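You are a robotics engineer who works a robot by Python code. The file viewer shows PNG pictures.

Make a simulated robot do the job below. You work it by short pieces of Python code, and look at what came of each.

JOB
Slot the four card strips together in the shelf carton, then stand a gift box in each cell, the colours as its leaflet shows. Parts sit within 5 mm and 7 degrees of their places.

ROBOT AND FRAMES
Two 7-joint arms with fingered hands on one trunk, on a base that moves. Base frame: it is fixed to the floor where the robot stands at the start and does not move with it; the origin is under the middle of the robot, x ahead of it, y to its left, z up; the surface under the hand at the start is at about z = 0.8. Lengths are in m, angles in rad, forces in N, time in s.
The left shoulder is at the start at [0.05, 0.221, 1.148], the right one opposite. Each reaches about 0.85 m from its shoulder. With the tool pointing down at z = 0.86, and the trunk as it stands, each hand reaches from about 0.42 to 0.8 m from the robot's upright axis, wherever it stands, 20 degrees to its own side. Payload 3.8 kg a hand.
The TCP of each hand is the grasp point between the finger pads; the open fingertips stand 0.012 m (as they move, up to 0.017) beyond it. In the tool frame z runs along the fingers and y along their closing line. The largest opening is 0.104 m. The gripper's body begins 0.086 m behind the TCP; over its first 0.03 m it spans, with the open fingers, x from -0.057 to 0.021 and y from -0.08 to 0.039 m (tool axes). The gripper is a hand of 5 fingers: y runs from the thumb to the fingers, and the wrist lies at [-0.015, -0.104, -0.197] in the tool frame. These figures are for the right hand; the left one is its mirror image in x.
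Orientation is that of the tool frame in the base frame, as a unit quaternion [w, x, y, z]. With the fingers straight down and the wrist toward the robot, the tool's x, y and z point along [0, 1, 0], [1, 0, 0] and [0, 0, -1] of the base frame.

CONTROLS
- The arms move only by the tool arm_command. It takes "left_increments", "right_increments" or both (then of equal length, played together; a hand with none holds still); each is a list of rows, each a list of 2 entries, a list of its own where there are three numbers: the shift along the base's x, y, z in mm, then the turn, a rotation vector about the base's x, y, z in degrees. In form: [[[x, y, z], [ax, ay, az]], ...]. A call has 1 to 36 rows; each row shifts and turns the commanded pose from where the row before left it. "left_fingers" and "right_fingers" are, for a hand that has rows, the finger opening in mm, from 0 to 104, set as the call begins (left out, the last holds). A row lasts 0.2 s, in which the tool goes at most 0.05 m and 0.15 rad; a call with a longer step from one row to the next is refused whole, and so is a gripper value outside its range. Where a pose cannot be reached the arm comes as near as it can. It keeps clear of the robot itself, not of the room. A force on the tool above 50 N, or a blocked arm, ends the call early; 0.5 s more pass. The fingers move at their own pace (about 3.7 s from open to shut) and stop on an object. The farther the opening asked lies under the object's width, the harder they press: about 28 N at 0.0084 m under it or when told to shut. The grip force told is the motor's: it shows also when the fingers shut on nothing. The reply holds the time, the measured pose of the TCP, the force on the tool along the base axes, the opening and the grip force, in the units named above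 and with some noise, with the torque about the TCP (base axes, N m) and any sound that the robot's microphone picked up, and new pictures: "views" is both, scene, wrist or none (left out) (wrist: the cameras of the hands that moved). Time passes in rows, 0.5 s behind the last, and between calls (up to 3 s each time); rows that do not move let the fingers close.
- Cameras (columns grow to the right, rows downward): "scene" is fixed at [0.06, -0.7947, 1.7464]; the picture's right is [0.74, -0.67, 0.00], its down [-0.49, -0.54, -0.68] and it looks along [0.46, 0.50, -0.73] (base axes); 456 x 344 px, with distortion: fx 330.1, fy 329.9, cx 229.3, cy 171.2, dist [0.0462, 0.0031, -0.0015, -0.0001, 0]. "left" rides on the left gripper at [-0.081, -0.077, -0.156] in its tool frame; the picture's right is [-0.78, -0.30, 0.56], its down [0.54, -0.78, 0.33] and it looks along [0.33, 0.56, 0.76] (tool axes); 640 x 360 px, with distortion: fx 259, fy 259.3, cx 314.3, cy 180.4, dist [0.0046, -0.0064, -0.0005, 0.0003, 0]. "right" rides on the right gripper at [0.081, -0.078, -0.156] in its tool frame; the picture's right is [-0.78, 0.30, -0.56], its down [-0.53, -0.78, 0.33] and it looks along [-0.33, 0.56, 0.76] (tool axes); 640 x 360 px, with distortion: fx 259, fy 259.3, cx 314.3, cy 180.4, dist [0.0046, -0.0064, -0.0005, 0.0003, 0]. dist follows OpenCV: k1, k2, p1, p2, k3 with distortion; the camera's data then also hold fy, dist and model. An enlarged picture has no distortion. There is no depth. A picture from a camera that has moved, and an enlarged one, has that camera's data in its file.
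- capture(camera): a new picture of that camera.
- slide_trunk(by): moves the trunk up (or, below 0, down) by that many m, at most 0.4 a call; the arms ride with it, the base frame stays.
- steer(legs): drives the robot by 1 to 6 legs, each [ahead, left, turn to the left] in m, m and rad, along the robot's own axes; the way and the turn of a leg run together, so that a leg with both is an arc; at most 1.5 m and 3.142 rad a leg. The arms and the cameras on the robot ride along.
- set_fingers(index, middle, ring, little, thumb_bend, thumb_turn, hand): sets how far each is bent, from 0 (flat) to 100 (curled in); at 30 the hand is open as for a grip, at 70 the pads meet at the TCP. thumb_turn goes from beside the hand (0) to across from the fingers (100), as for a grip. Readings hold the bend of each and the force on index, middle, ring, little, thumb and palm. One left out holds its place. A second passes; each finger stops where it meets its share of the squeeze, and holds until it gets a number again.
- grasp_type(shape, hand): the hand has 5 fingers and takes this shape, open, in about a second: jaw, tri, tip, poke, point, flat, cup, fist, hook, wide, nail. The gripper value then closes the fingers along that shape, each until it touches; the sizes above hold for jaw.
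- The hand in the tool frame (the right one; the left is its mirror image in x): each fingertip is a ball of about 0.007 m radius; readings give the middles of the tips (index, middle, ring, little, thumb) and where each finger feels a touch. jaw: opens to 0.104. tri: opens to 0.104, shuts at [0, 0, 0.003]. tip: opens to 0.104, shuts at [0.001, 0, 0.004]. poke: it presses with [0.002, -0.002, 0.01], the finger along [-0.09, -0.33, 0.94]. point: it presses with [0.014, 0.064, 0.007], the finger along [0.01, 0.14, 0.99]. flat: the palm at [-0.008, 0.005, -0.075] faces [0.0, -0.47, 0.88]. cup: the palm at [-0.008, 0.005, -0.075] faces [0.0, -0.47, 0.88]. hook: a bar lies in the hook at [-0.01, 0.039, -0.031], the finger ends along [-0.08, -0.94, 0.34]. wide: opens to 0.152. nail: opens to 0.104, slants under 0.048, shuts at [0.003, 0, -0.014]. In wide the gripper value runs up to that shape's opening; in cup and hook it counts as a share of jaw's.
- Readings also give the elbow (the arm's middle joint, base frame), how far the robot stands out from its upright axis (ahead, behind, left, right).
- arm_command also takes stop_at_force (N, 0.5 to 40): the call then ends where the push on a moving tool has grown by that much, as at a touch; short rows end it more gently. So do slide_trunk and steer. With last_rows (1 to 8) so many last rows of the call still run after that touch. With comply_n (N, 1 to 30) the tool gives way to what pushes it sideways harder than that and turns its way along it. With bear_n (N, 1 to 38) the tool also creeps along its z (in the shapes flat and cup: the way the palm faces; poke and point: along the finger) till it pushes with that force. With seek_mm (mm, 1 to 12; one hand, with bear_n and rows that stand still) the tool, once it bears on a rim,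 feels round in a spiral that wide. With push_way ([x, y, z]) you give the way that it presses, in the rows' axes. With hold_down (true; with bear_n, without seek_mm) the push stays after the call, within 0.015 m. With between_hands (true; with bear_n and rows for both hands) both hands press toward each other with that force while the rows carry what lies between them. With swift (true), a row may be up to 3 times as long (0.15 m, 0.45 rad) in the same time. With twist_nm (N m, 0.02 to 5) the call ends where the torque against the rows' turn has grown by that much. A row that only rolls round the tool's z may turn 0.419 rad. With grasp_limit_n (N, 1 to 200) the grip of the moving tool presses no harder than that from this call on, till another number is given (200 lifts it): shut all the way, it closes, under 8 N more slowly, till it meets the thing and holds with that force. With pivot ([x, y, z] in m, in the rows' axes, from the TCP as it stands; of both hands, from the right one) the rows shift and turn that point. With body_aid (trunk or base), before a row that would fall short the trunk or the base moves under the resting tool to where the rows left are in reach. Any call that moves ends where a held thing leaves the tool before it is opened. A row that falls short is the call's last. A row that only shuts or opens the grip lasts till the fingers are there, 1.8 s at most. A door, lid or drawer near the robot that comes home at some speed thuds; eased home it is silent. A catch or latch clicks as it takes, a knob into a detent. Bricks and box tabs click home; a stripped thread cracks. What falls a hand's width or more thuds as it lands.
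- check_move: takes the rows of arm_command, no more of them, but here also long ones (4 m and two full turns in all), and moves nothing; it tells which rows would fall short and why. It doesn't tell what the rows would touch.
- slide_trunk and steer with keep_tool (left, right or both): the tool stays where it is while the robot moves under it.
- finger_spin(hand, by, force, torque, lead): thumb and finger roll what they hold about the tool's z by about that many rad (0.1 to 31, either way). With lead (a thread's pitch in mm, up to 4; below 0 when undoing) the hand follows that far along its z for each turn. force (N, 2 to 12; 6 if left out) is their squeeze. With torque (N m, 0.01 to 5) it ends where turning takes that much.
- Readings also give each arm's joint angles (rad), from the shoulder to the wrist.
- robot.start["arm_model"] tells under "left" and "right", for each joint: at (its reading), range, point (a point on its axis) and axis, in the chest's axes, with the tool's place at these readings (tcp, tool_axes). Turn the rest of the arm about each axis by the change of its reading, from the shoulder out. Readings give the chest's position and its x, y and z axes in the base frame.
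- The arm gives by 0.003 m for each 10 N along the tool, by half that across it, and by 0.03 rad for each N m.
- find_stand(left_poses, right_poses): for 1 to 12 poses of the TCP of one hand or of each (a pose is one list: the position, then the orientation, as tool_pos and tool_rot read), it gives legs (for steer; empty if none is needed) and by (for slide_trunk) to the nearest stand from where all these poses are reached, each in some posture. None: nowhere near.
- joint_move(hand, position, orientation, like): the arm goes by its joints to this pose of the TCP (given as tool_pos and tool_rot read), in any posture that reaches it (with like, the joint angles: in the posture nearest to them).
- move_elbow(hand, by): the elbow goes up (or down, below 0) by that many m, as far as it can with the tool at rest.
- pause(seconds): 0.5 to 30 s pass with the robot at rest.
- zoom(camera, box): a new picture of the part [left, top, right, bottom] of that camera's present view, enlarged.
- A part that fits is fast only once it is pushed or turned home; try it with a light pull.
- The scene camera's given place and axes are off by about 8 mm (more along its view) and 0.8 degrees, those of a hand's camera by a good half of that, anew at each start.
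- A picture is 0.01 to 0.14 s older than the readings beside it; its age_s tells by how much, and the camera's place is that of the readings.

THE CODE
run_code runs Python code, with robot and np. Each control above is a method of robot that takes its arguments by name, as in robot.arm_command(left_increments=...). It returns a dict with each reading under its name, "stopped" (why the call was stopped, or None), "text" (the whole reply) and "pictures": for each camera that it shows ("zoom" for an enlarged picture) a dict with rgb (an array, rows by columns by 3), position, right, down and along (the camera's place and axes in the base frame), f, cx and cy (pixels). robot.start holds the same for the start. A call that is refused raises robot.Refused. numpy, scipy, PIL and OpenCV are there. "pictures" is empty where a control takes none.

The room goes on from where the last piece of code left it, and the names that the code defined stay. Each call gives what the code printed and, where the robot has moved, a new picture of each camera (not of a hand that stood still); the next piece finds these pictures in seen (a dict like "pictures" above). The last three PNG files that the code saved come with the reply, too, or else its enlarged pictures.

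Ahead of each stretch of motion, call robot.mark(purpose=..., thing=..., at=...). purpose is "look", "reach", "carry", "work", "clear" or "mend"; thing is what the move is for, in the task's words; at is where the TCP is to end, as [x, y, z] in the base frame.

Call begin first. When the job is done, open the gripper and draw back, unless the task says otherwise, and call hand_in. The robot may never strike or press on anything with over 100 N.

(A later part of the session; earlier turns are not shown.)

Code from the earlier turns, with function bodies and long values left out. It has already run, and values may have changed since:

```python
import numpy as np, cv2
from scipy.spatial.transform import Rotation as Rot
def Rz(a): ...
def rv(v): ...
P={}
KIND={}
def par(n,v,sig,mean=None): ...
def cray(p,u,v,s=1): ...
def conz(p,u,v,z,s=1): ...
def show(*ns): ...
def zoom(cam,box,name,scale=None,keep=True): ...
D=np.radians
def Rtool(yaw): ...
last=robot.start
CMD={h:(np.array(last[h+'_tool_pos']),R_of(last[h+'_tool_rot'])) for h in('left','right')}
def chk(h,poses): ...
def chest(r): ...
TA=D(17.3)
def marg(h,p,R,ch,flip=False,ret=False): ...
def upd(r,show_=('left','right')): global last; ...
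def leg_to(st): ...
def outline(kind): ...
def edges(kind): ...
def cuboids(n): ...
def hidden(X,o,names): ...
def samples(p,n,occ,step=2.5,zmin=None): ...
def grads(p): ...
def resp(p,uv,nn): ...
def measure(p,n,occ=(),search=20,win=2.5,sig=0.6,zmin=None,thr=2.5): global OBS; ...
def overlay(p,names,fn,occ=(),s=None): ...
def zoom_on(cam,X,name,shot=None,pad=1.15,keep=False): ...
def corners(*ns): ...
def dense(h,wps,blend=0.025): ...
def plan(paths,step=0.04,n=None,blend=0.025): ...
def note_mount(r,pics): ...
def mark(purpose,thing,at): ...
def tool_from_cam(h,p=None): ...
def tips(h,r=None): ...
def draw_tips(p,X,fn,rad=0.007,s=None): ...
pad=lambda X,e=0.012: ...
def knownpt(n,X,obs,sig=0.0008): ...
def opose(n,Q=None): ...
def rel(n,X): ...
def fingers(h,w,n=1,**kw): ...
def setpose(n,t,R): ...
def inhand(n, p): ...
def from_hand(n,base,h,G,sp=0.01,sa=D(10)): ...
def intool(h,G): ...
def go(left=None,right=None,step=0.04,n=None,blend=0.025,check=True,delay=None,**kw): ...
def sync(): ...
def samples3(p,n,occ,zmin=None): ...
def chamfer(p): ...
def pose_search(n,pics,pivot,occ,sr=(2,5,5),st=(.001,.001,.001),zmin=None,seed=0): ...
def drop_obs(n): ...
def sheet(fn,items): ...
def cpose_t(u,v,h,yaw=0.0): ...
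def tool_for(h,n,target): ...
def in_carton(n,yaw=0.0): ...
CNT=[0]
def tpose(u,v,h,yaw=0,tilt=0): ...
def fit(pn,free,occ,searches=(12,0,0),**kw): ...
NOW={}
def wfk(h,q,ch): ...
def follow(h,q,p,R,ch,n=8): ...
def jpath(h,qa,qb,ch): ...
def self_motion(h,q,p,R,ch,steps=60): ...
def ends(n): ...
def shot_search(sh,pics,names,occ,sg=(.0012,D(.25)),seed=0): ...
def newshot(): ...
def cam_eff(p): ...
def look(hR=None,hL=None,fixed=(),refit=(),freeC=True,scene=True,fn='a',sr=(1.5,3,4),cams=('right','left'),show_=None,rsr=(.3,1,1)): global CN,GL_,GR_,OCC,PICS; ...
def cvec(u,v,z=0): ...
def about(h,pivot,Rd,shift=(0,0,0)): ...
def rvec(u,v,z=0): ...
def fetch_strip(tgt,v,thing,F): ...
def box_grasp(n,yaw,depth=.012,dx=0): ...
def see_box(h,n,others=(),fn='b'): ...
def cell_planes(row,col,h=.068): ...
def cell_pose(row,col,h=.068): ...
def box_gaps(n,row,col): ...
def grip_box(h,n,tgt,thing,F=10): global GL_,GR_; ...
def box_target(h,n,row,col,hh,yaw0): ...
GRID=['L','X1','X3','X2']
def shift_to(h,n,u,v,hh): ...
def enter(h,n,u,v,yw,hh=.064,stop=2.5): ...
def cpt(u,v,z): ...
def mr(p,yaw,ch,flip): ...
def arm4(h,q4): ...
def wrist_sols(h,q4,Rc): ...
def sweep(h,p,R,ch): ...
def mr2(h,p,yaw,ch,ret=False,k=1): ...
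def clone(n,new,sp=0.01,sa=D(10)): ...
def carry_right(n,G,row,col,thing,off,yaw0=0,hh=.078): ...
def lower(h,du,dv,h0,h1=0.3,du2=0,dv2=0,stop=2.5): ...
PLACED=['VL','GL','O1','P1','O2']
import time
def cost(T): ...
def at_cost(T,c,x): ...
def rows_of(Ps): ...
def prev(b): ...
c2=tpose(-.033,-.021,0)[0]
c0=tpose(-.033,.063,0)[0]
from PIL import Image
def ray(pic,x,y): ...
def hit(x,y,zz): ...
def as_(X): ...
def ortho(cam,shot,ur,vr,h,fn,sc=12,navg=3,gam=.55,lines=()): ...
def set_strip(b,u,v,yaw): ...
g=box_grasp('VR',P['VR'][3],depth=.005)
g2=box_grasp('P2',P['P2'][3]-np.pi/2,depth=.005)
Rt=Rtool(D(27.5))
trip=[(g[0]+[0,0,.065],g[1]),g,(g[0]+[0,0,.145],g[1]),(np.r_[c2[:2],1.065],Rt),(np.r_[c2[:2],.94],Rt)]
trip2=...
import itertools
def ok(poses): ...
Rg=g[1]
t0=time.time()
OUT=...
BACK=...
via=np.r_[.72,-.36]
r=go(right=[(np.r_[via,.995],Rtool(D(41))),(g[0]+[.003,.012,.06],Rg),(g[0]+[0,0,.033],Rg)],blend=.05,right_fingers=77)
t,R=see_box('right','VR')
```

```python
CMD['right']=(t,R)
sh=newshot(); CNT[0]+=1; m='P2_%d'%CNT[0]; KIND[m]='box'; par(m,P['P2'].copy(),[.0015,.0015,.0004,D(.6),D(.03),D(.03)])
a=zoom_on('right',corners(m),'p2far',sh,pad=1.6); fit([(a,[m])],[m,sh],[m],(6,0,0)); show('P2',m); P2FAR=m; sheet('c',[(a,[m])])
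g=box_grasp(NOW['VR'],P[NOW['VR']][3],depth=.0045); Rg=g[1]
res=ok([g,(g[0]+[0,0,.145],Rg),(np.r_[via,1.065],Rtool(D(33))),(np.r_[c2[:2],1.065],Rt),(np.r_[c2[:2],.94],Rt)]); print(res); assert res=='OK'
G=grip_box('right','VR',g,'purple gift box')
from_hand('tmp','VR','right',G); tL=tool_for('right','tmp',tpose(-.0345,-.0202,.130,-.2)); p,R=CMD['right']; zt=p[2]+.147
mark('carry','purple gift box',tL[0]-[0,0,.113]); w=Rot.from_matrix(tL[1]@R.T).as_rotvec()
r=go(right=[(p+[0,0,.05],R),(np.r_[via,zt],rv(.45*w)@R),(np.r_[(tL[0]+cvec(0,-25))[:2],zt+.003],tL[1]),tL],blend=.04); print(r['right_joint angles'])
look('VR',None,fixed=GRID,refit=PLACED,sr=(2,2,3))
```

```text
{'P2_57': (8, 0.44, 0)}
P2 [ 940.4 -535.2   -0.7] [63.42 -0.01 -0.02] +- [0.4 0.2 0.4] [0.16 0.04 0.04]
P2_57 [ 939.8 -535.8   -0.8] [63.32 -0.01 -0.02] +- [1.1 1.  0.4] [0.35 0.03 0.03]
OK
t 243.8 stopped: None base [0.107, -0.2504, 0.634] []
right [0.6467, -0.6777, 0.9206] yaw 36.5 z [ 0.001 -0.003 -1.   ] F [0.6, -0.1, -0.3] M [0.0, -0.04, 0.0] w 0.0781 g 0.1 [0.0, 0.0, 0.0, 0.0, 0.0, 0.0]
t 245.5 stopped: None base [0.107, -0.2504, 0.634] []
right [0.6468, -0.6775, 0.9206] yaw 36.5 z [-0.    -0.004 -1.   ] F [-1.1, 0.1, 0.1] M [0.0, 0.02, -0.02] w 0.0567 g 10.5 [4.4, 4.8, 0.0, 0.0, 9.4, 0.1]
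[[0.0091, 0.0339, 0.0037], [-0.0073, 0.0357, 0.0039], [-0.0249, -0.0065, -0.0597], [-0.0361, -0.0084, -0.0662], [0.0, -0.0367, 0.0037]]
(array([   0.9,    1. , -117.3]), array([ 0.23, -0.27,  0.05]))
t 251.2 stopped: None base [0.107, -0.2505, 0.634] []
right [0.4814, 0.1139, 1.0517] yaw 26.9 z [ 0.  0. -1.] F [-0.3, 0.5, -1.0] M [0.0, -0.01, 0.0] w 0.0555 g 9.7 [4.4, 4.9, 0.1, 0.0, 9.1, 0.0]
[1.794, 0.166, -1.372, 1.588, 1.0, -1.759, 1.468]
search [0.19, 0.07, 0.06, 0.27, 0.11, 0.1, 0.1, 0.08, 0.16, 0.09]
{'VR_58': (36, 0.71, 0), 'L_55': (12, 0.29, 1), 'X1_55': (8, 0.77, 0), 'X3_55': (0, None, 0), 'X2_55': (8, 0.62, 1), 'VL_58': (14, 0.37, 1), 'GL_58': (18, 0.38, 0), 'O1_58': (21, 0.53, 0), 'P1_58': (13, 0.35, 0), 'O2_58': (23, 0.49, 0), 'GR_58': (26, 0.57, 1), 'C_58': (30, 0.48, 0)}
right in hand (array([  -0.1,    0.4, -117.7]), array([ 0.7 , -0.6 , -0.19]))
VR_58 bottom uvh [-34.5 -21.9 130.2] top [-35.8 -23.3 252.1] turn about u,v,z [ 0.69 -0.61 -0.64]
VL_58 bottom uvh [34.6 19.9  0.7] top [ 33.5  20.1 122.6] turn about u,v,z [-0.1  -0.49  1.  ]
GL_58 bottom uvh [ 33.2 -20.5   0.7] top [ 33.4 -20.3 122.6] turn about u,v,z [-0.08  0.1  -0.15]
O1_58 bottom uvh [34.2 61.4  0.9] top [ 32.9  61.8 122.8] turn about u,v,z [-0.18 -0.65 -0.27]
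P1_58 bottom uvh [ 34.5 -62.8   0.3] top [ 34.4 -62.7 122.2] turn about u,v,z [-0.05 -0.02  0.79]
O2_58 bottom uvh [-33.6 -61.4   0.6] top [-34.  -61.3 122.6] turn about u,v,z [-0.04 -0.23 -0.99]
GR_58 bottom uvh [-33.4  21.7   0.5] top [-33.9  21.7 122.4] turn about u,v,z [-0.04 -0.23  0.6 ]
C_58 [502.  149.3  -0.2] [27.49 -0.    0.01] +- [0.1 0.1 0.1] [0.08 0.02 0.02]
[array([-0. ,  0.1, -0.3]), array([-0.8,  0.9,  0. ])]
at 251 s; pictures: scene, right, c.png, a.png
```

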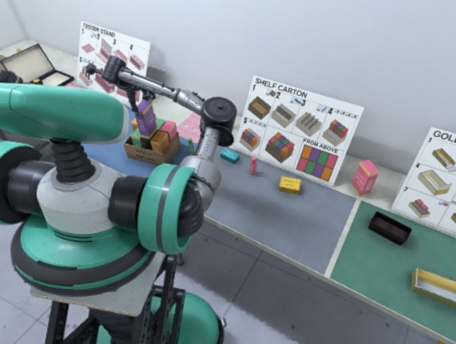

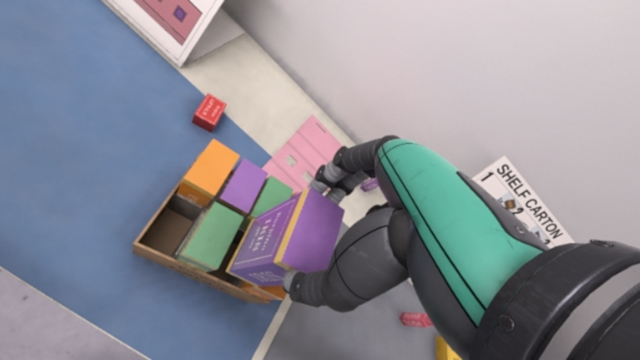

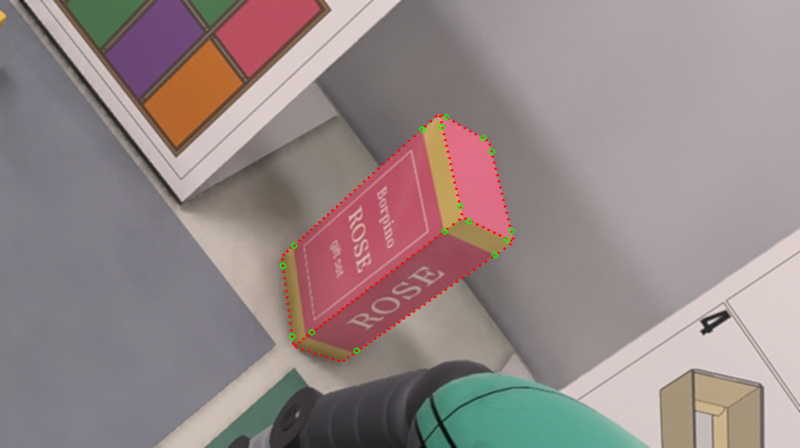

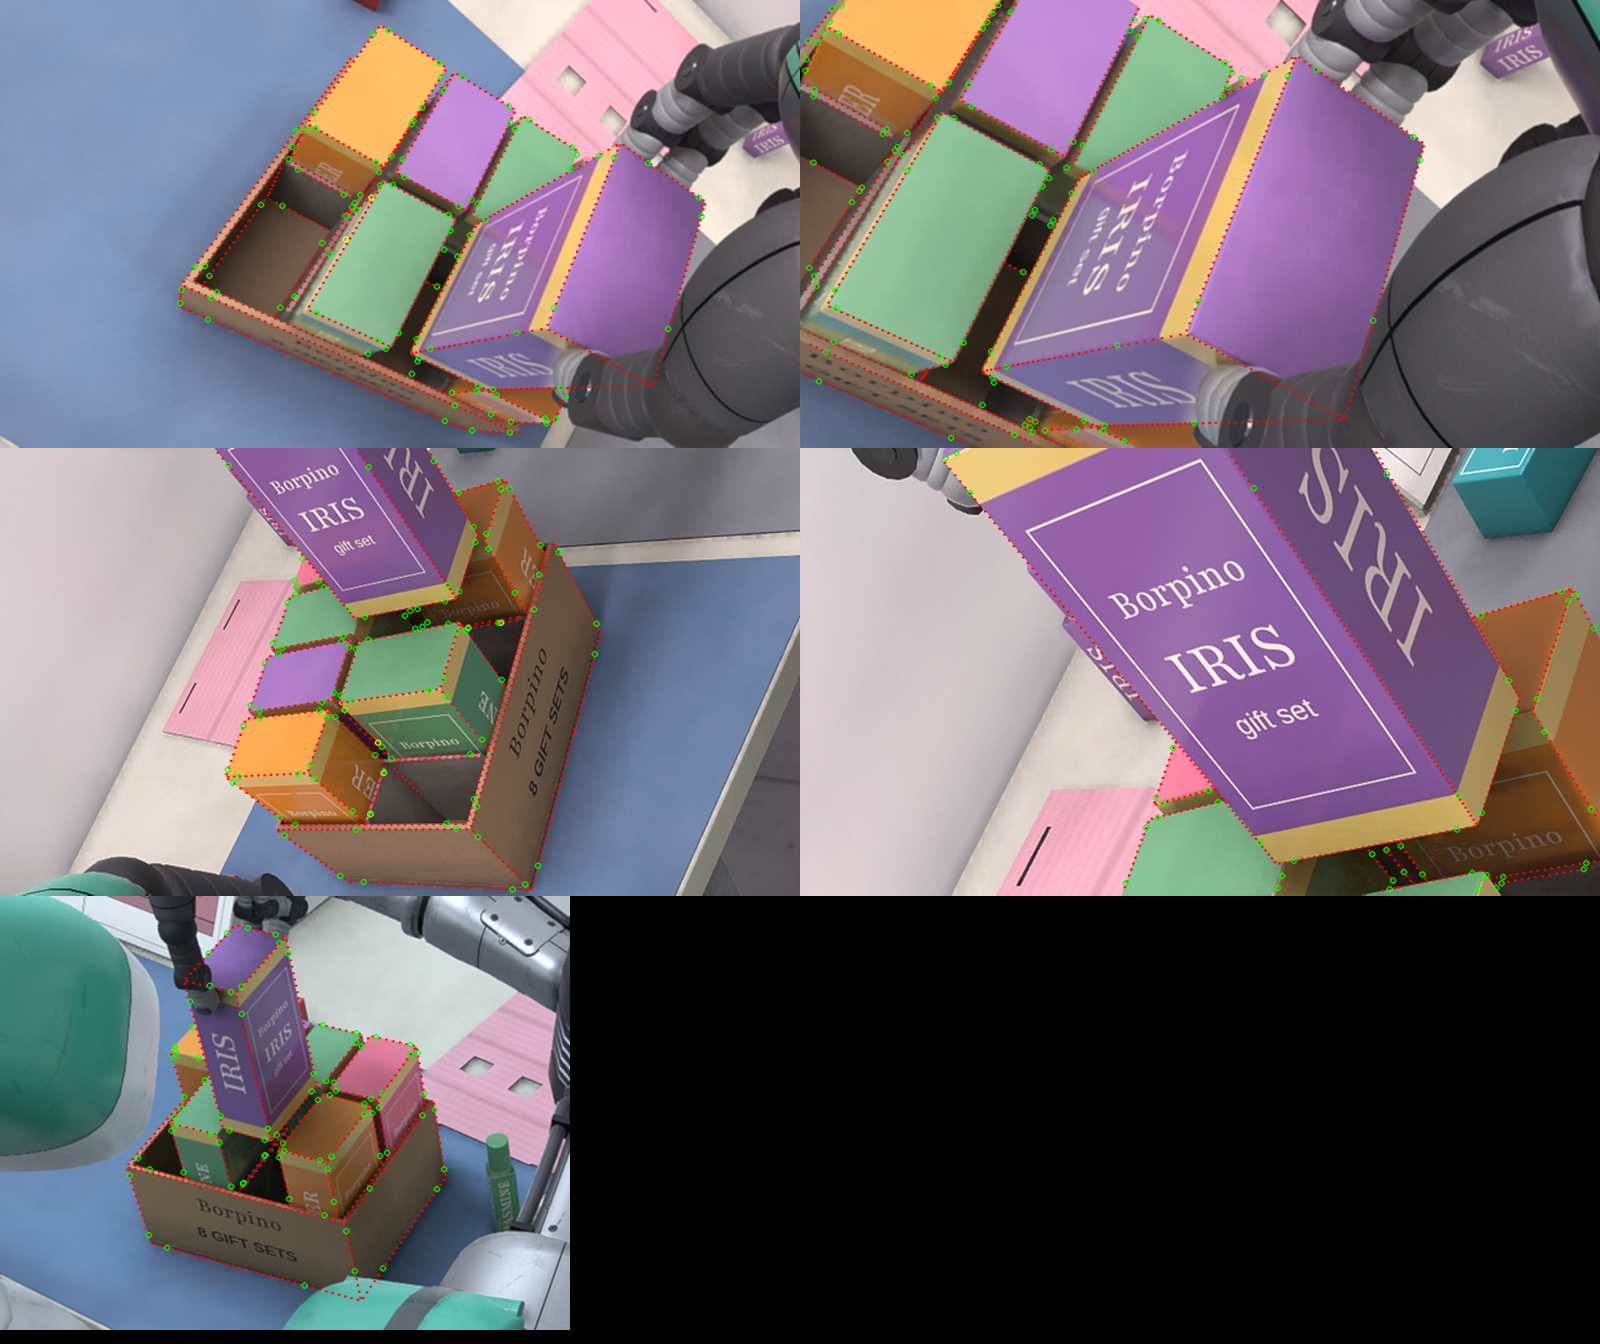

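```python
go(right=[tool_for('right',NOW['VR'],tpose(-.0345,-.0205,.120,-.25,0)),tool_for('right',NOW['VR'],tpose(-.0337,-.02035,.0742,-.25,2.2))],n=7,blend=.004)
look('VR',None,fixed=GRID,refit=PLACED,sr=(1,1,2),show_=[0,1,2,4])
```

```text
t 253.0 stopped: None base [0.107, -0.2504, 0.634] []
right [0.486, 0.1193, 0.997] yaw 27.2 z [-0.041 -0.033 -0.999] F [-0.2, -0.5, 0.0] M [0.01, 0.01, 0.01] w 0.0556 g 10.4 [4.6, 4.4, 0.0, 0.0, 9.2, 0.1]
search [0.28, 0.17, 0.09, 0.34, 0.15, 0.25, 0.17, 0.41, 0.21, 0.19]
{'VR_59': (38, 0.73, 0), 'L_55': (12, 0.64, 1), 'X1_55': (10, 0.51, 1), 'X3_55': (0, None, 0), 'X2_55': (0, None, 0), 'VL_59': (17, 0.6, 0), 'GL_59': (12, 0.61, 0), 'O1_59': (20, 0.34, 0), 'P1_59': (10, 1.27, 0), 'O2_59': (18, 0.47, 0), 'GR_59': (29, 0.56, 0), 'C_59': (34, 0.47, 0)}
right in hand (array([   0.1,    1.3, -117.8]), array([ 0.93, -0.64, -1.03]))
VR_59 bottom uvh [-33.7 -18.7  73.8] top [-28.9 -19.3 195.7] turn about u,v,z [ 0.26  2.22 -1.3 ]
VL_59 bottom uvh [35.1 19.  -0.1] top [ 33.9  20.  121.8] turn about u,v,z [-0.46 -0.55  0.66]
GL_59 bottom uvh [ 34.9 -20.8  -0.6] top [ 34.8 -20.7 121.3] turn about u,v,z [-0.04 -0.05 -0.29]
O1_59 bottom uvh [33.9 61.3  0.4] top [ 33.2  61.8 122.3] turn about u,v,z [-0.22 -0.33 -0.3 ]
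P1_59 bottom uvh [ 32.8 -63.2   1.8] top [ 32.8 -63.1 123.7] turn about u,v,z [-0.07  0.01  1.74]
O2_59 bottom uvh [-33.2 -61.4   0.7] top [-34.1 -61.1 122.6] turn about u,v,z [-0.16 -0.42 -0.77]
GR_59 bottom uvh [-33.6  21.7   0.3] top [-33.9  21.8 122.2] turn about u,v,z [-0.03 -0.14  0.58]
C_59 [502.1 149.2  -0.2] [27.54 -0.    0.  ] +- [0.1 0.1 0.1] [0.07 0.02 0.02]
[array([-1.6, -1. , -0.4]), array([-0.4,  0.3,  0.3])]
at 253 s; pictures: scene, right, a.png
```

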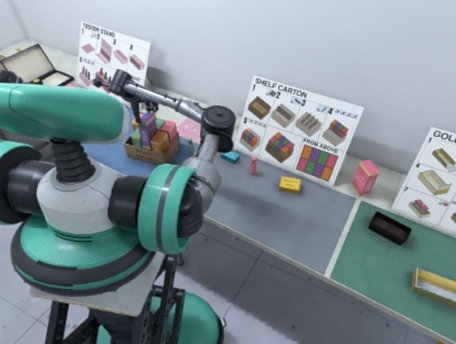

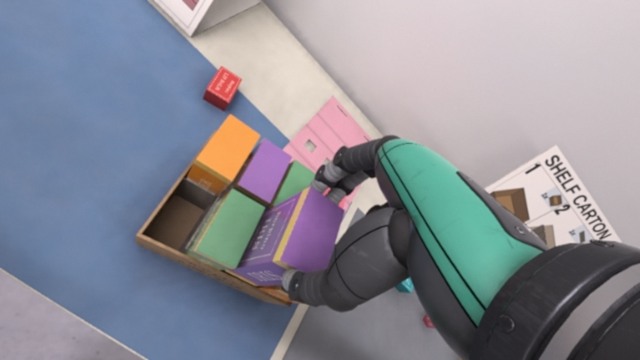

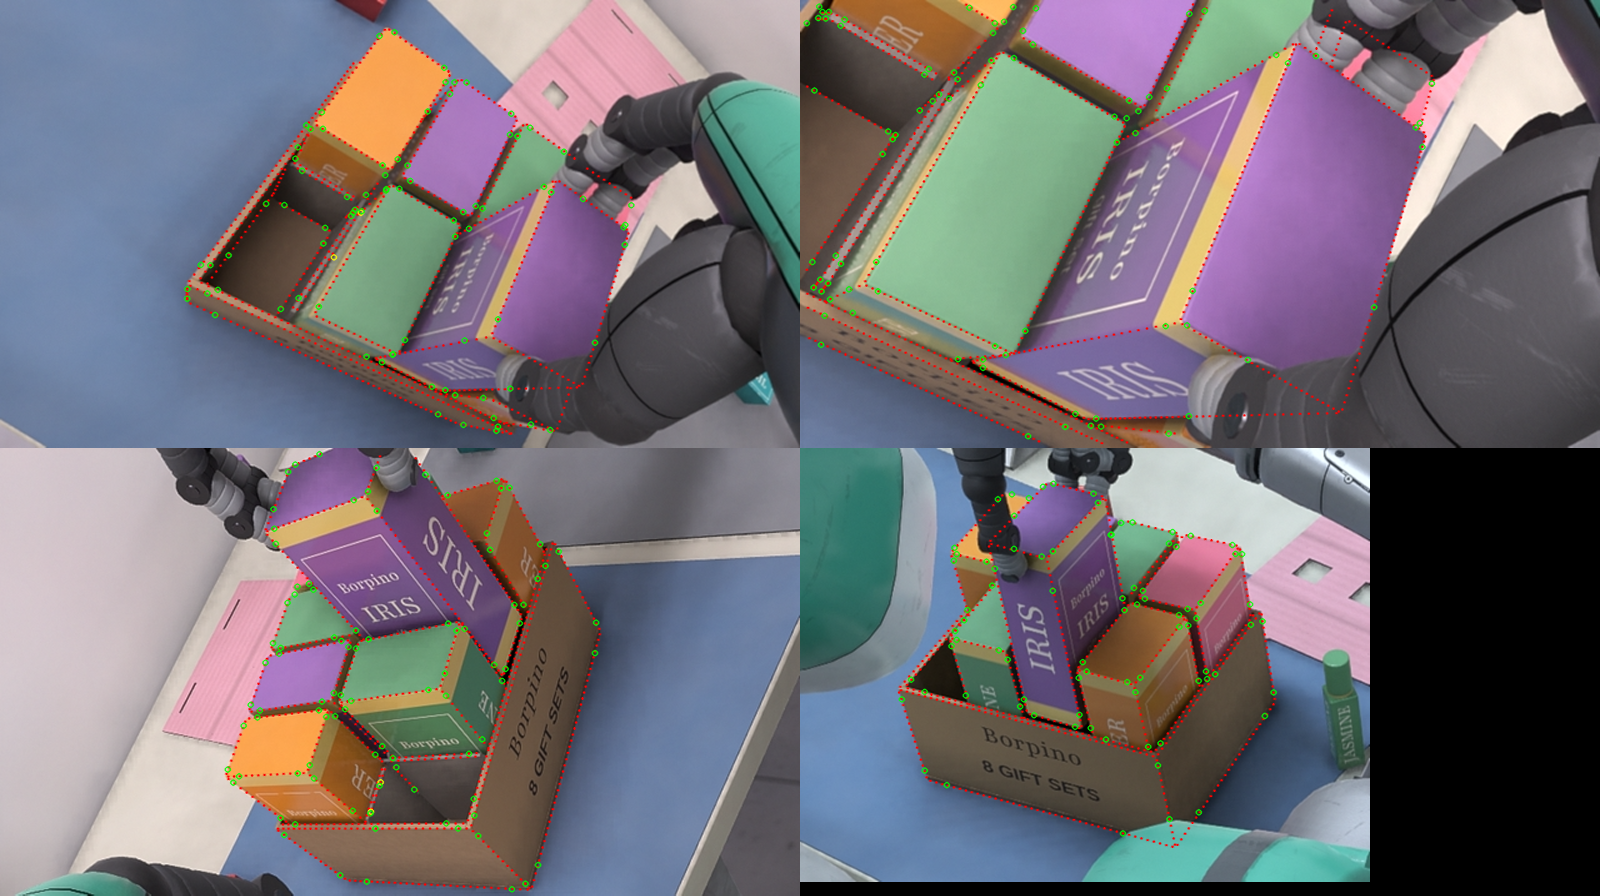

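```python
for b in('GL','P1','VL'): NOW[b]=b+'_58'
for i in range(2): look('VR',None,fixed=GRID+['GL','P1'],refit=['VL','O1','O2','GR'],sr=(1,1,2),show_=[0,1,2,4])
print(last['right_fingertips'])
```

```text
search [0.28, 0.16, 0.09, 0.3, 0.09, 0.13, 0.19, 0.11]
{'VR_60': (38, 0.76, 0), 'L_55': (12, 0.4, 1), 'X1_55': (10, 0.51, 1), 'X3_55': (0, None, 0), 'X2_55': (0, None, 0), 'GL_58': (9, 0.23, 0), 'P1_58': (6, 0.35, 0), 'VL_60': (17, 0.52, 0), 'O1_60': (20, 0.42, 0), 'O2_60': (18, 0.47, 0), 'GR_60': (29, 0.5, 0), 'C_60': (34, 0.49, 0)}
right in hand (array([   0. ,    1.4, -117.4]), array([ 0.89, -0.69, -1.06]))
VR_60 bottom uvh [-33.7 -18.6  74. ] top [-29.1 -19.3 195.8] turn about u,v,z [ 0.3   2.17 -1.29]
VL_60 bottom uvh [34.9 19.9  0.6] top [ 33.5  20.2 122.5] turn about u,v,z [-0.14 -0.66  0.77]
O1_60 bottom uvh [34.1 61.6  0.9] top [ 32.8  61.8 122.8] turn about u,v,z [-0.09 -0.57 -0.22]
O2_60 bottom uvh [-33.4 -61.2   0.8] top [-34.3 -61.1 122.8] turn about u,v,z [-0.04 -0.42 -0.93]
GR_60 bottom uvh [-33.6  21.9   0.6] top [-34.   21.8 122.5] turn about u,v,z [ 0.03 -0.22  0.56]
C_60 [502.1 149.2  -0.2] [27.55  0.    0.  ] +- [0.1 0.1 0.1] [0.07 0.02 0.02]
[array([-1.3, -0.7, -0.2]), array([-0.3,  0.4,  0.1])]
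search [0.28, 0.17, 0.09, 0.28, 0.1, 0.11, 0.19, 0.11]
{'VR_61': (37, 0.69, 0), 'L_55': (11, 0.36, 1), 'X1_55': (10, 0.51, 0), 'X3_55': (0, None, 0), 'X2_55': (0, None, 0), 'GL_58': (9, 0.28, 0), 'P1_58': (6, 0.34, 0), 'VL_61': (17, 0.63, 0), 'O1_61': (20, 0.33, 0), 'O2_61': (18, 0.52, 0), 'GR_61': (29, 0.51, 0), 'C_61': (34, 0.49, 0)}
right in hand (array([   0. ,    1.3, -117.4]), array([ 0.87, -0.73, -1.07]))
VR_61 bottom uvh [-33.7 -18.6  74. ] top [-29.2 -19.3 195.9] turn about u,v,z [ 0.28  2.13 -1.29]
VL_61 bottom uvh [35.2 19.7  0.6] top [ 33.6  20.1 122.5] turn about u,v,z [-0.22 -0.76  0.82]
O1_61 bottom uvh [34.2 61.6  0.9] top [ 32.8  61.8 122.8] turn about u,v,z [-0.09 -0.62 -0.28]
O2_61 bottom uvh [-33.3 -61.3   0.9] top [-34.2 -61.1 122.8] turn about u,v,z [-0.08 -0.42 -0.91]
GR_61 bottom uvh [-33.4  21.7   0.6] top [-34.   21.8 122.5] turn about u,v,z [-0.05 -0.29  0.59]
C_61 [502.1 149.2  -0.2] [27.54  0.    0.01] +- [0.1 0.1 0.1] [0.07 0.02 0.02]
[array([-1.3, -0.7, -0.2]), array([-0.3,  0.4,  0.1])]
[[0.0083, 0.0342, 0.0039], [-0.009, 0.034, 0.0039], [-0.0254, -0.0039, -0.0653], [-0.0365, -0.0052, -0.0709], [0.0014, -0.0365, 0.0028]]
at 253 s; pictures: a.png
```

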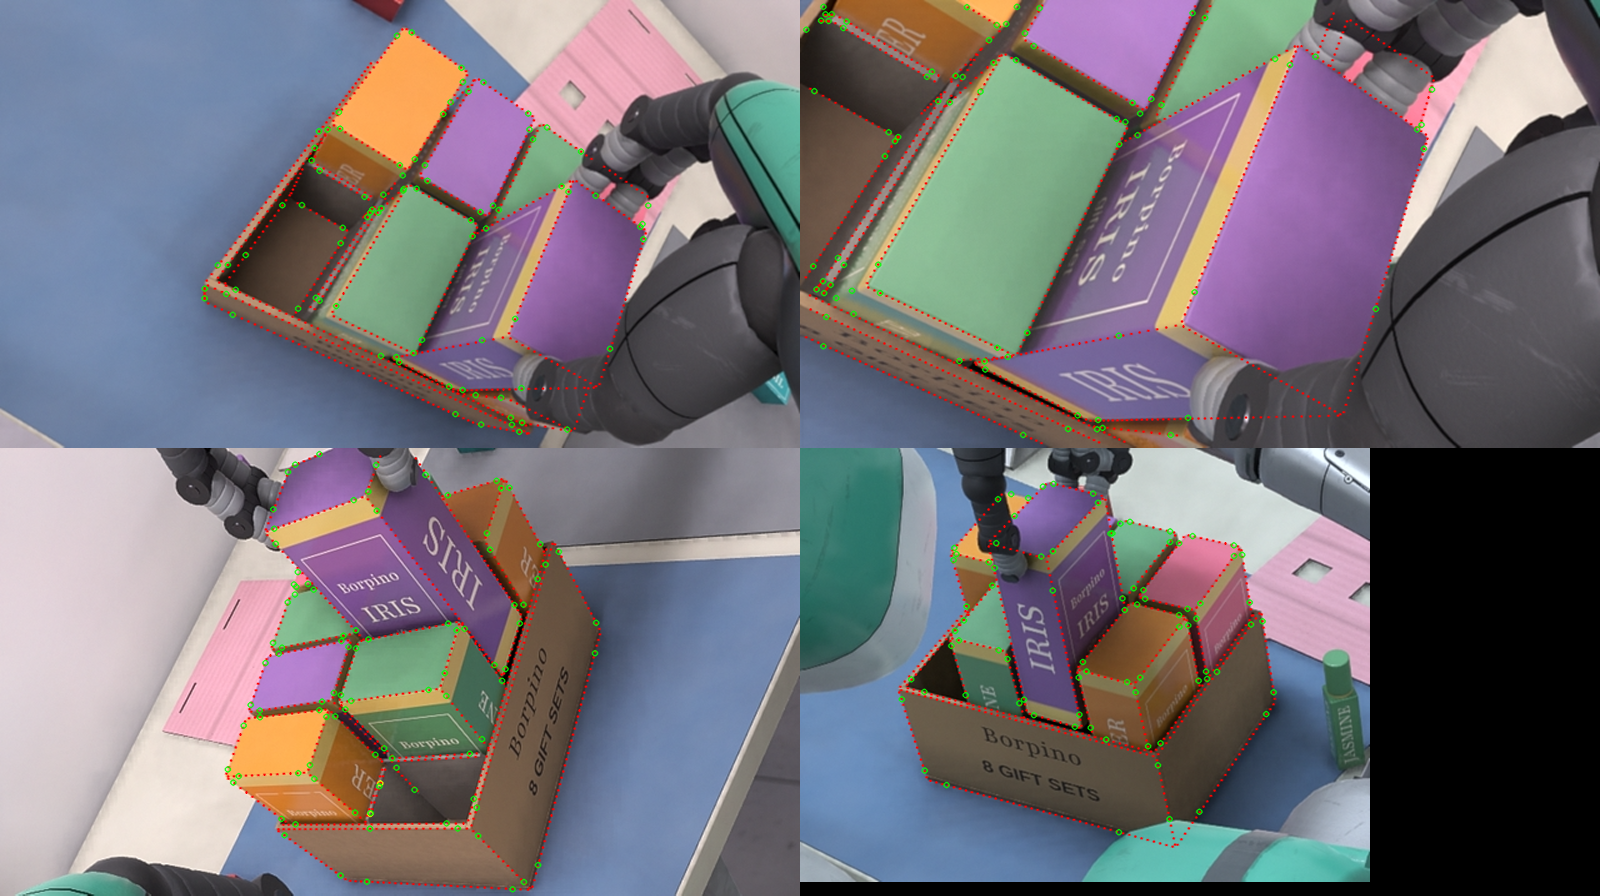

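```python
tb,Rb=opose(NOW['VR'])
go(right=[tool_for('right',NOW['VR'],(tpose(-.0335,-.02035,.0732)[0],Rz(D(1.0))@Rb))],n=2)
look('VR',None,fixed=GRID+['GL','P1'],refit=['VL','O1','O2','GR'],sr=(1,1,2),show_=[1,2])
```

```text
t 253.7 stopped: None base [0.107, -0.2504, 0.634] []
right [0.4869, 0.1183, 0.994] yaw 28.0 z [-0.036 -0.032 -0.999] F [-0.4, 1.1, -0.5] M [0.0, -0.03, -0.01] w 0.0559 g 9.7 [4.5, 4.5, 0.1, 0.0, 9.1, 0.0]
search [0.29, 0.18, 0.09, 0.26, 0.11, 0.13, 0.17, 0.12]
{'VR_62': (40, 0.78, 0), 'L_55': (11, 0.35, 1), 'X1_55': (10, 0.61, 1), 'X3_55': (0, None, 0), 'X2_55': (0, None, 0), 'GL_58': (10, 0.33, 0), 'P1_58': (6, 0.31, 0), 'VL_62': (18, 0.67, 1), 'O1_62': (19, 0.45, 0), 'O2_62': (19, 0.44, 0), 'GR_62': (29, 0.51, 0), 'C_62': (34, 0.51, 0)}
right in hand (array([   0.2,    1. , -117.5]), array([ 0.83, -0.72, -0.76]))
VR_62 bottom uvh [-33.4 -20.6  72.7] top [-28.9 -21.1 194.5] turn about u,v,z [ 0.23  2.13 -0.14]
VL_62 bottom uvh [35.1 19.3  0.6] top [ 33.5  20.2 122.5] turn about u,v,z [-0.42 -0.76  0.87]
O1_62 bottom uvh [34.6 61.4  1. ] top [ 32.8  61.8 122.9] turn about u,v,z [-0.22 -0.85 -0.23]
O2_62 bottom uvh [-33.8 -61.    0.7] top [-34.1 -61.2 122.6] turn about u,v,z [ 0.1  -0.18 -0.9 ]
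GR_62 bottom uvh [-33.3  21.7   0.6] top [-34.   21.8 122.5] turn about u,v,z [-0.07 -0.33  0.65]
C_62 [502.1 149.3  -0.2] [27.55  0.    0.01] +- [0.1 0.1 0.1] [0.07 0.02 0.02]
[array([-0.8,  0.2, -0.8]), array([-0.4,  0.4,  0.1])]
at 254 s; pictures: scene, a.png
```

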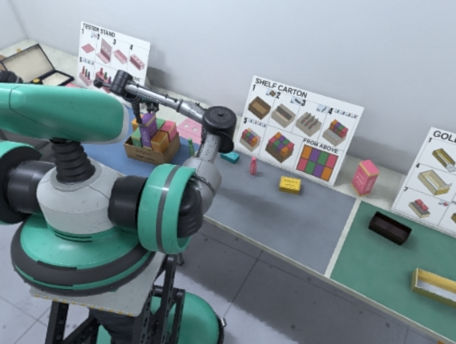

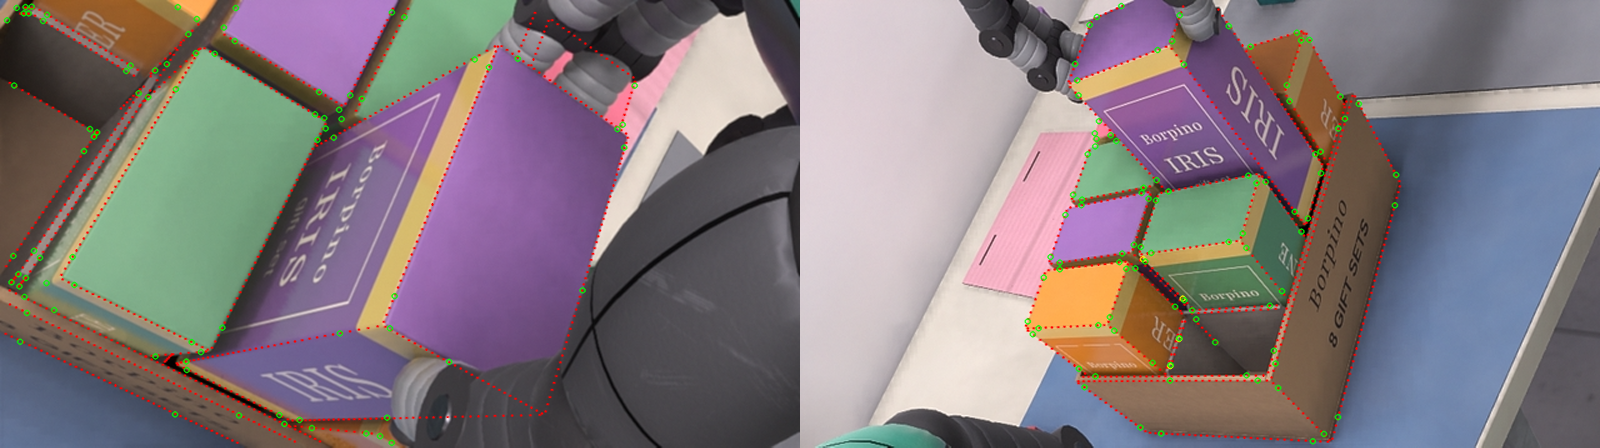

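```python
W1=tool_for('right',NOW['VR'],tpose(-.0334,-.0204,.048,-.2,0)); W2=tool_for('right',NOW['VR'],tpose(-.0334,-.0204,.0175,-.2,0))
p,R=CMD['right']; r=go(right=[(p+cvec(0,.2,-1),R),(p+cvec(-.2,.2,-9),R)],n=6,blend=.001,stop_at_force=2.5)
if r['stopped'] is None:
    r=go(right=[W1,W2],step=.005,blend=.003,stop_at_force=3)
look('VR',None,fixed=GRID+['GL','P1'],refit=['VL','O1','O2','GR'],sr=(1,1,2),show_=[1,2])
```

```text
t 255.3 stopped: None base [0.107, -0.2504, 0.634] []
right [0.4869, 0.1174, 0.988] yaw 28.1 z [-0.036 -0.032 -0.999] F [0.4, 0.7, -0.1] M [0.01, -0.01, 0.01] w 0.0559 g 10.1 [4.5, 4.6, 0.0, 0.0, 9.1, 0.0]
t 257.8 stopped: None base [0.107, -0.2504, 0.634] []
right [0.4818, 0.1162, 0.9402] yaw 28.1 z [-0.009 -0.015 -1.   ] F [1.2, -0.2, -0.5] M [0.0, -0.01, 0.02] w 0.0548 g 9.7 [4.7, 5.3, 0.0, 0.0, 9.4, 0.0]
search [0.2, 0.13, 0.08, 0.33, 0.23, 0.19, 0.48, 0.15]
{'VR_63': (31, 0.78, 0), 'L_55': (10, 0.65, 0), 'X1_55': (12, 0.45, 1), 'X3_55': (0, None, 0), 'X2_55': (0, None, 0), 'GL_58': (9, 0.64, 0), 'P1_58': (10, 1.69, 0), 'VL_63': (18, 0.67, 0), 'O1_63': (21, 0.56, 0), 'O2_63': (17, 0.47, 0), 'GR_63': (33, 0.58, 0), 'C_63': (35, 0.38, 0)}
right in hand (array([  -0.6,    2.9, -117.4]), array([ 1.51, -0.32, -1.54]))
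VR_63 bottom uvh [-34.7 -18.   18.5] top [-33.5 -19.8 140.4] turn about u,v,z [ 0.85  0.57 -0.82]
VL_63 bottom uvh [34.7 19.5  0.7] top [ 33.2  20.4 122.6] turn about u,v,z [-0.42 -0.68  0.61]
O1_63 bottom uvh [34.5 61.4  0.8] top [ 32.9  61.8 122.7] turn about u,v,z [-0.22 -0.77 -0.28]
O2_63 bottom uvh [-33.7 -61.4   0.8] top [-34.2 -61.2 122.7] turn about u,v,z [-0.11 -0.21 -0.87]
GR_63 bottom uvh [-33.5  21.8   0.7] top [-34.1  21.9 122.6] turn about u,v,z [-0.05 -0.25  0.55]
C_63 [502.1 149.3  -0.2] [27.52  0.    0.  ] +- [0.1 0.1 0.1] [0.07 0.02 0.02]
[array([ 0.2, -1. , -0.3]), array([-0.6,  0.2,  0.1])]
at 258 s; pictures: scene, right, a.png
```

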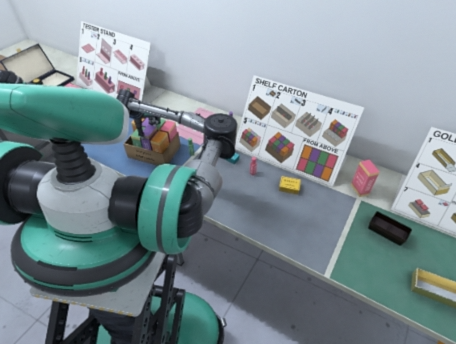

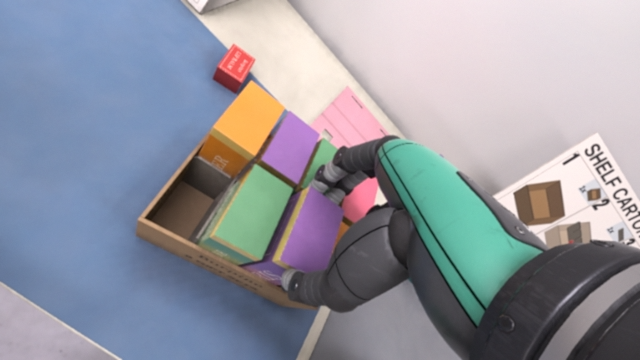

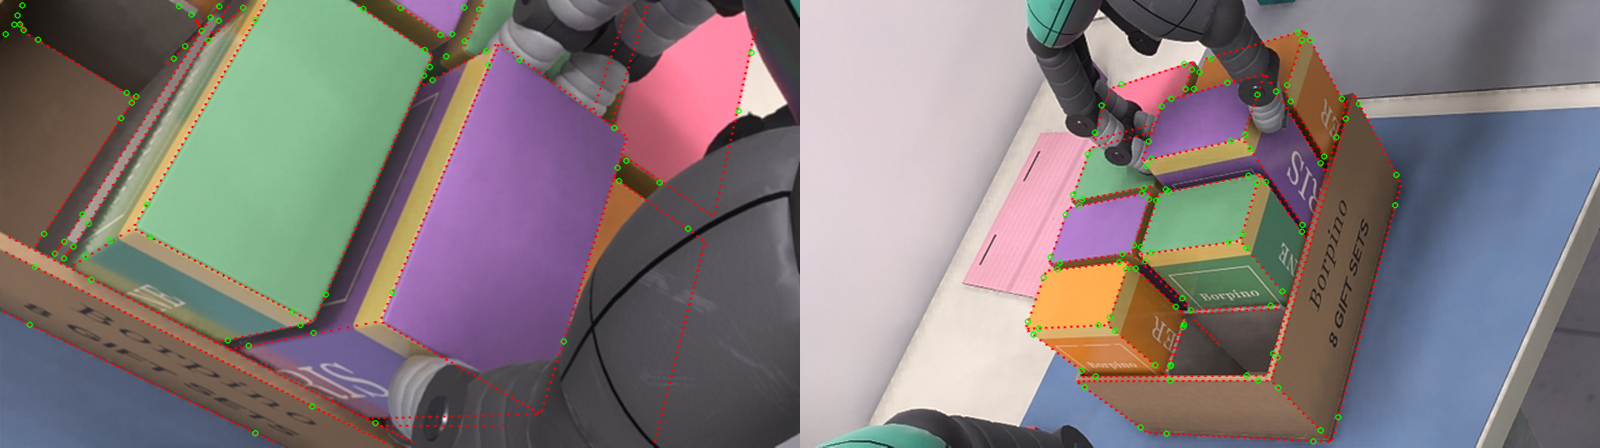

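```python
mark('clear','purple gift box',CMD['right'][0]+[0,0,.06]); fingers('right',64,1)
CNT[0]+=1; m='VR_%d'%CNT[0]; clone(NOW['VR'],m,.003,D(3)); setpose(m,*tpose(-.0335,-.020,0,-.3)); NOW['VR']=m; PLACED.append('VR')
look(None,None,fixed=GRID,refit=PLACED)
z=robot.zoom(camera='scene',box=[300,80,456,250])['pictures']['zoom']; Image.fromarray(z['rgb']).resize((z['rgb'].shape[1]*2,z['rgb'].shape[0]*2),Image.BICUBIC).save('z.png')
```

```text
t 259.1 stopped: None base [0.107, -0.2504, 0.634] []
right [0.4836, 0.1158, 0.9402] yaw 28.1 z [-0.01  -0.017 -1.   ] F [-0.1, 0.5, 0.0] M [0.01, -0.03, -0.02] w 0.0634 g 0.1 [0.0, 0.0, 0.0, 0.1, 0.1, 0.0]
[[0.009, 0.0395, 0.0036], [-0.0082, 0.0393, 0.004], [-0.0253, -0.0078, -0.0585], [-0.0364, -0.0072, -0.064], [0.0005, -0.0405, 0.0036]]
search [0.3, 0.12, 0.07, 0.26, 0.37, 0.2, 0.34, 0.37, 0.17, 0.2]
{'L_55': (6, 1.18, 0), 'X1_55': (6, 1.02, 1), 'X3_55': (0, None, 0), 'X2_55': (0, None, 0), 'VL_65': (11, 0.27, 0), 'GL_65': (9, 0.61, 0), 'O1_65': (16, 0.53, 0), 'P1_65': (11, 0.28, 0), 'O2_65': (15, 0.36, 0), 'GR_65': (20, 0.46, 0), 'VR_65': (16, 0.27, 0), 'C_65': (26, 0.45, 0)}
VL_65 bottom uvh [34.5 20.5  0.6] top [ 33.4  20.3 122.5] turn about u,v,z [ 0.11 -0.54  0.3 ]
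GL_65 bottom uvh [ 35.5 -20.3   0.4] top [ 33.5 -20.4 122.3] turn about u,v,z [ 0.02 -0.95  0.14]
O1_65 bottom uvh [34.  61.9  1. ] top [ 32.7  61.8 122.9] turn about u,v,z [ 0.04 -0.59 -0.31]
P1_65 bottom uvh [ 33.7 -62.9   0.8] top [ 33.6 -63.  122.7] turn about u,v,z [ 0.05 -0.03  0.82]
O2_65 bottom uvh [-34.2 -61.1   0.6] top [-34.  -61.2 122.5] turn about u,v,z [ 0.06  0.07 -0.76]
GR_65 bottom uvh [-33.1  21.9   0.7] top [-34.2  21.9 122.6] turn about u,v,z [ 0.02 -0.52  0.63]
VR_65 bottom uvh [-32.9 -18.7   0.8] top [-33.4 -18.3 122.7] turn about u,v,z [-0.16 -0.21 -0.48]
C_65 [502.1 149.4  -0.2] [27.52  0.    0.  ] +- [0.1 0.1 0.1] [0.08 0.02 0.02]
[array([-0.3,  0.9, -0.4]), array([-0.5,  0.5,  0.1])]
at 259 s; pictures: scene, right, a.png, z.png
```

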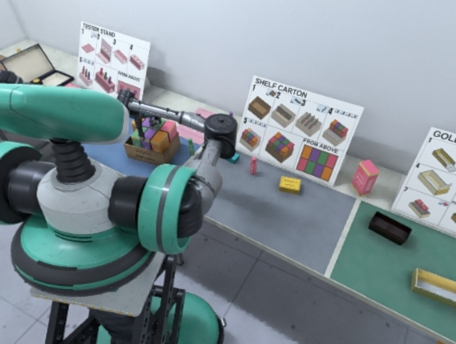

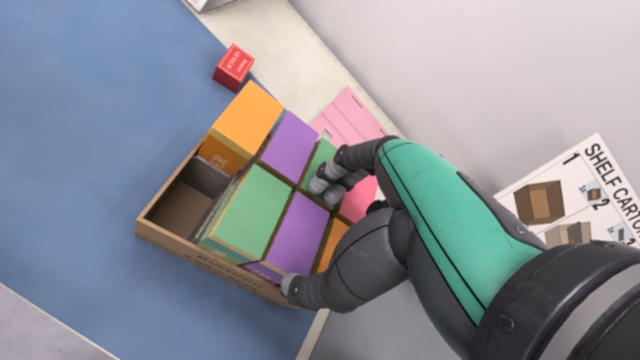

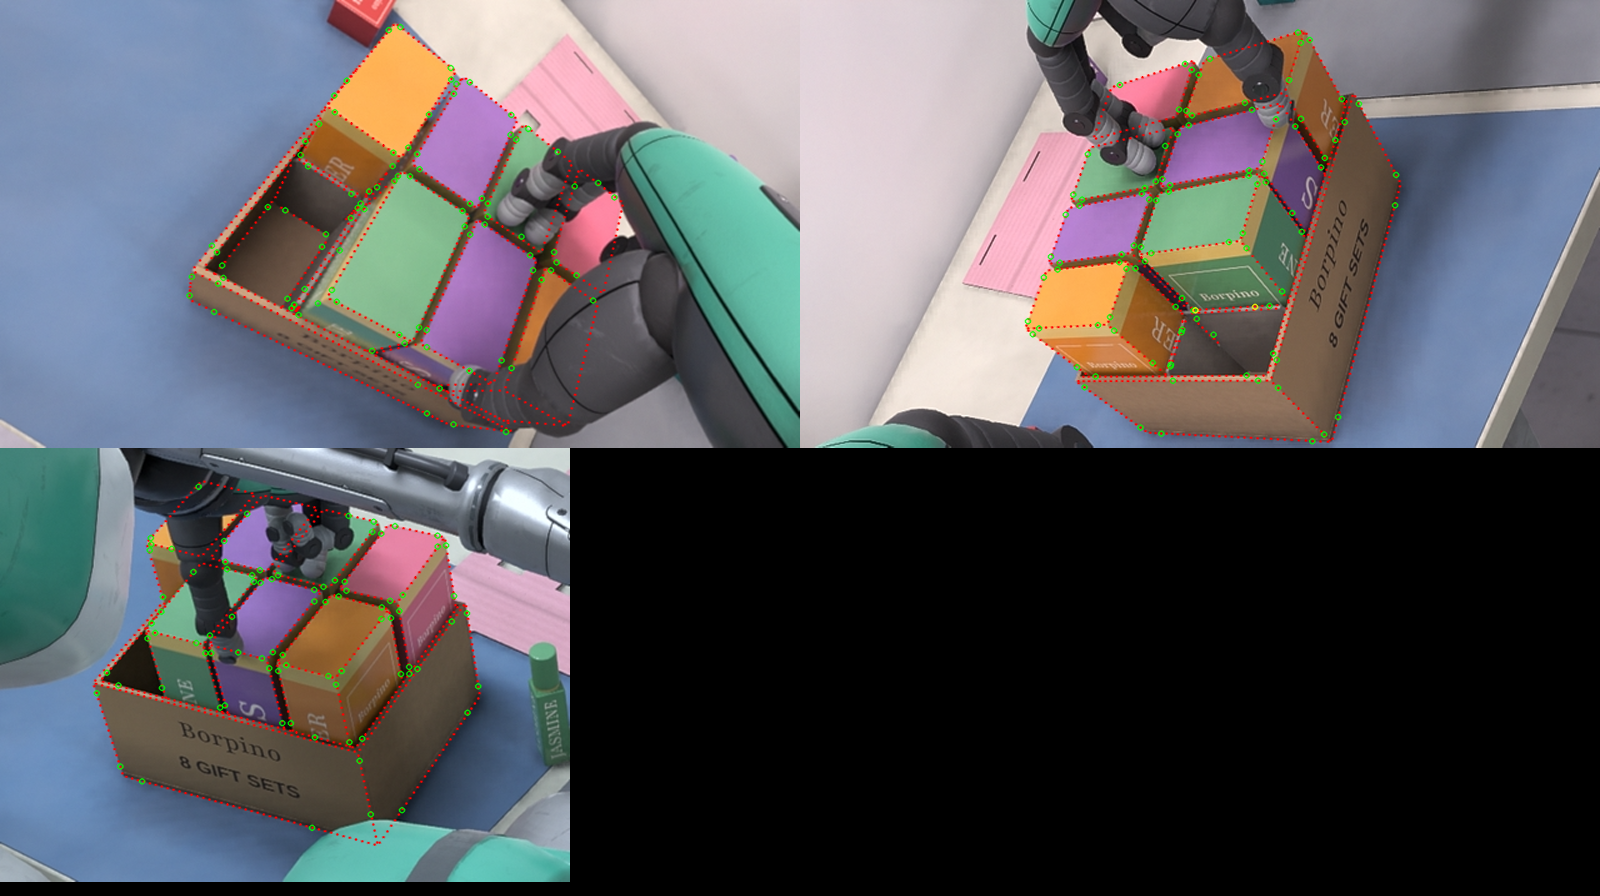

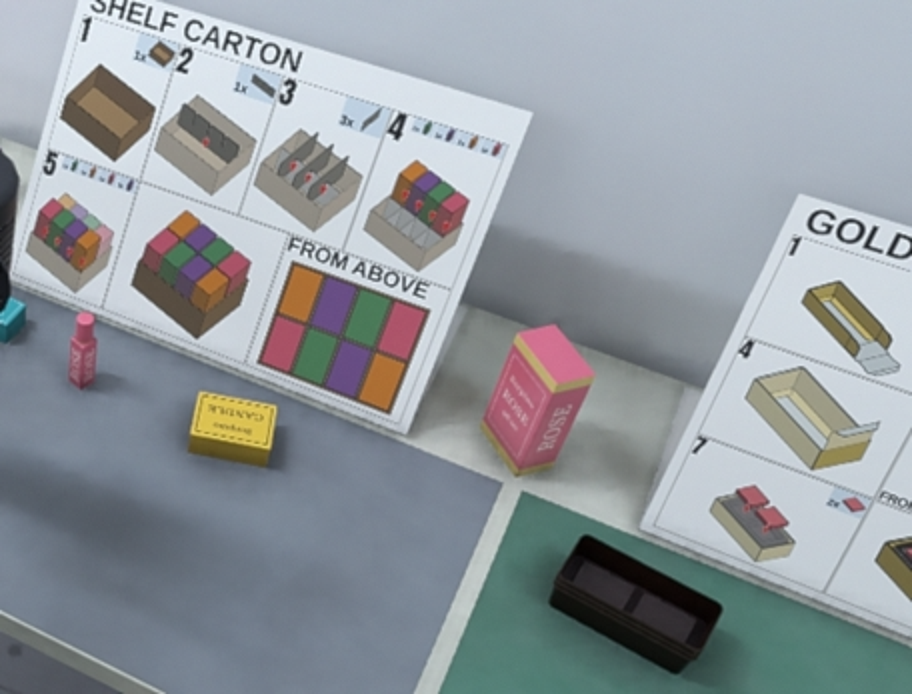

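```python
zz=zoom('scene',[300,80,456,250],'lf',keep=False); print(zz['rgb'].shape,z['rgb'].shape)
ea=np.array([np.cos(TA),np.sin(TA),0]); es=np.array([-np.sin(TA),np.cos(TA),0])
def edge(b,t):
    B=conz(zz,b[0],b[1],.802,2); o,d=cray(zz,t[0],t[1],2); T_=o+d*((B-o)@es)/(d@es); print(as_(B),as_(T_),T_[2].round(3)); return B,T_
E1=edge((405,432),(532,113)); E2=edge((640,523),(799,194))
LF=np.array([E[0]+(E[1]-E[0])*f+sg*es*d for E,sg in((E1,1),(E2,-1)) for f in np.linspace(0,1,25) for d in np.linspace(0,.42,40)])
HP2=np.array([[x,y,z_] for x in(-.058,.024) for y in(-.062,.06) for z_ in(-.129,-.06,.011)]+[[.081+dx,-.078+dy,-.156+dz] for dx in(-.025,.025) for dy in(-.025,.025) for dz in(-.02,.02)]+[[-.015,-.104,-.197]])
BX=np.array([[x,y,.118] for x in(-.031,.031) for y in(-.019,.019)])
def clear(wps,start=None,box=False,blend=.04):
    old=CMD['right']
    if start is not None: CMD['right']=start
    rows=plan({'right':wps},.04,None,blend)['right_increments']; p,R=CMD['right']; CMD['right']=old; dm=[];dl=[]
    LP=CMD['left'][0]+(HP2*[-1,1,1])@CMD['left'][1].T
    for a,b in rows:
        p=p+np.array(a)/1000; R=rv(np.radians(b))@R; X=p+(np.vstack([HP2,BX]) if box else HP2)@R.T; dm.append(np.linalg.norm(X[:,None]-LF[None],axis=2).min()); dl.append(np.linalg.norm(X[:,None]-LP[None],axis=2).min())
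    print(len(rows),'rows, leaflet',np.round(min(dm),3),np.argmin(dm),'left hand',np.round(min(dl),3))
g2=box_grasp(P2FAR,P[P2FAR][3]-np.pi/2,depth=.005); R2=g2[1]; p,R=CMD['right']
WO=[(p+[0,0,.055],R),(np.r_[.70,-.30,1.0],Rtool(D(-5))),(g2[0]+[-.02,.012,.065],R2),(g2[0]+[0,0,.033],R2)]
clear(WO)
WB=[(g2[0]+[0,0,.04],R2),(np.r_[.80,-.46,1.04],Rtool(D(-8))),(np.r_[.66,-.15,1.07],Rtool(D(55))),(np.r_[c0[:2]+[.01,-.02],1.07],Rtool(D(117.5))),(np.r_[c0[:2],1.05],Rtool(D(117.5)))]
clear(WB,g2,True)
print(ok(WO+[g2]+WB+[(np.r_[c0[:2],.94],Rtool(D(117.5))),(np.r_[c0[:2],1.03],Rtool(D(117.5)))]))
```

```text
(347, 456, 3) (347, 456, 3)
[ 0.706 -0.699] [ 0.871 -0.699] 1.05
[ 0.707 -0.906] [ 0.835 -0.906] 1.073
24 rows, leaflet 0.042 23 left hand 0.1
27 rows, leaflet 0.039 0 left hand 0.116
OK
at 259 s; pictures: scene, 1410_zoom.png
```

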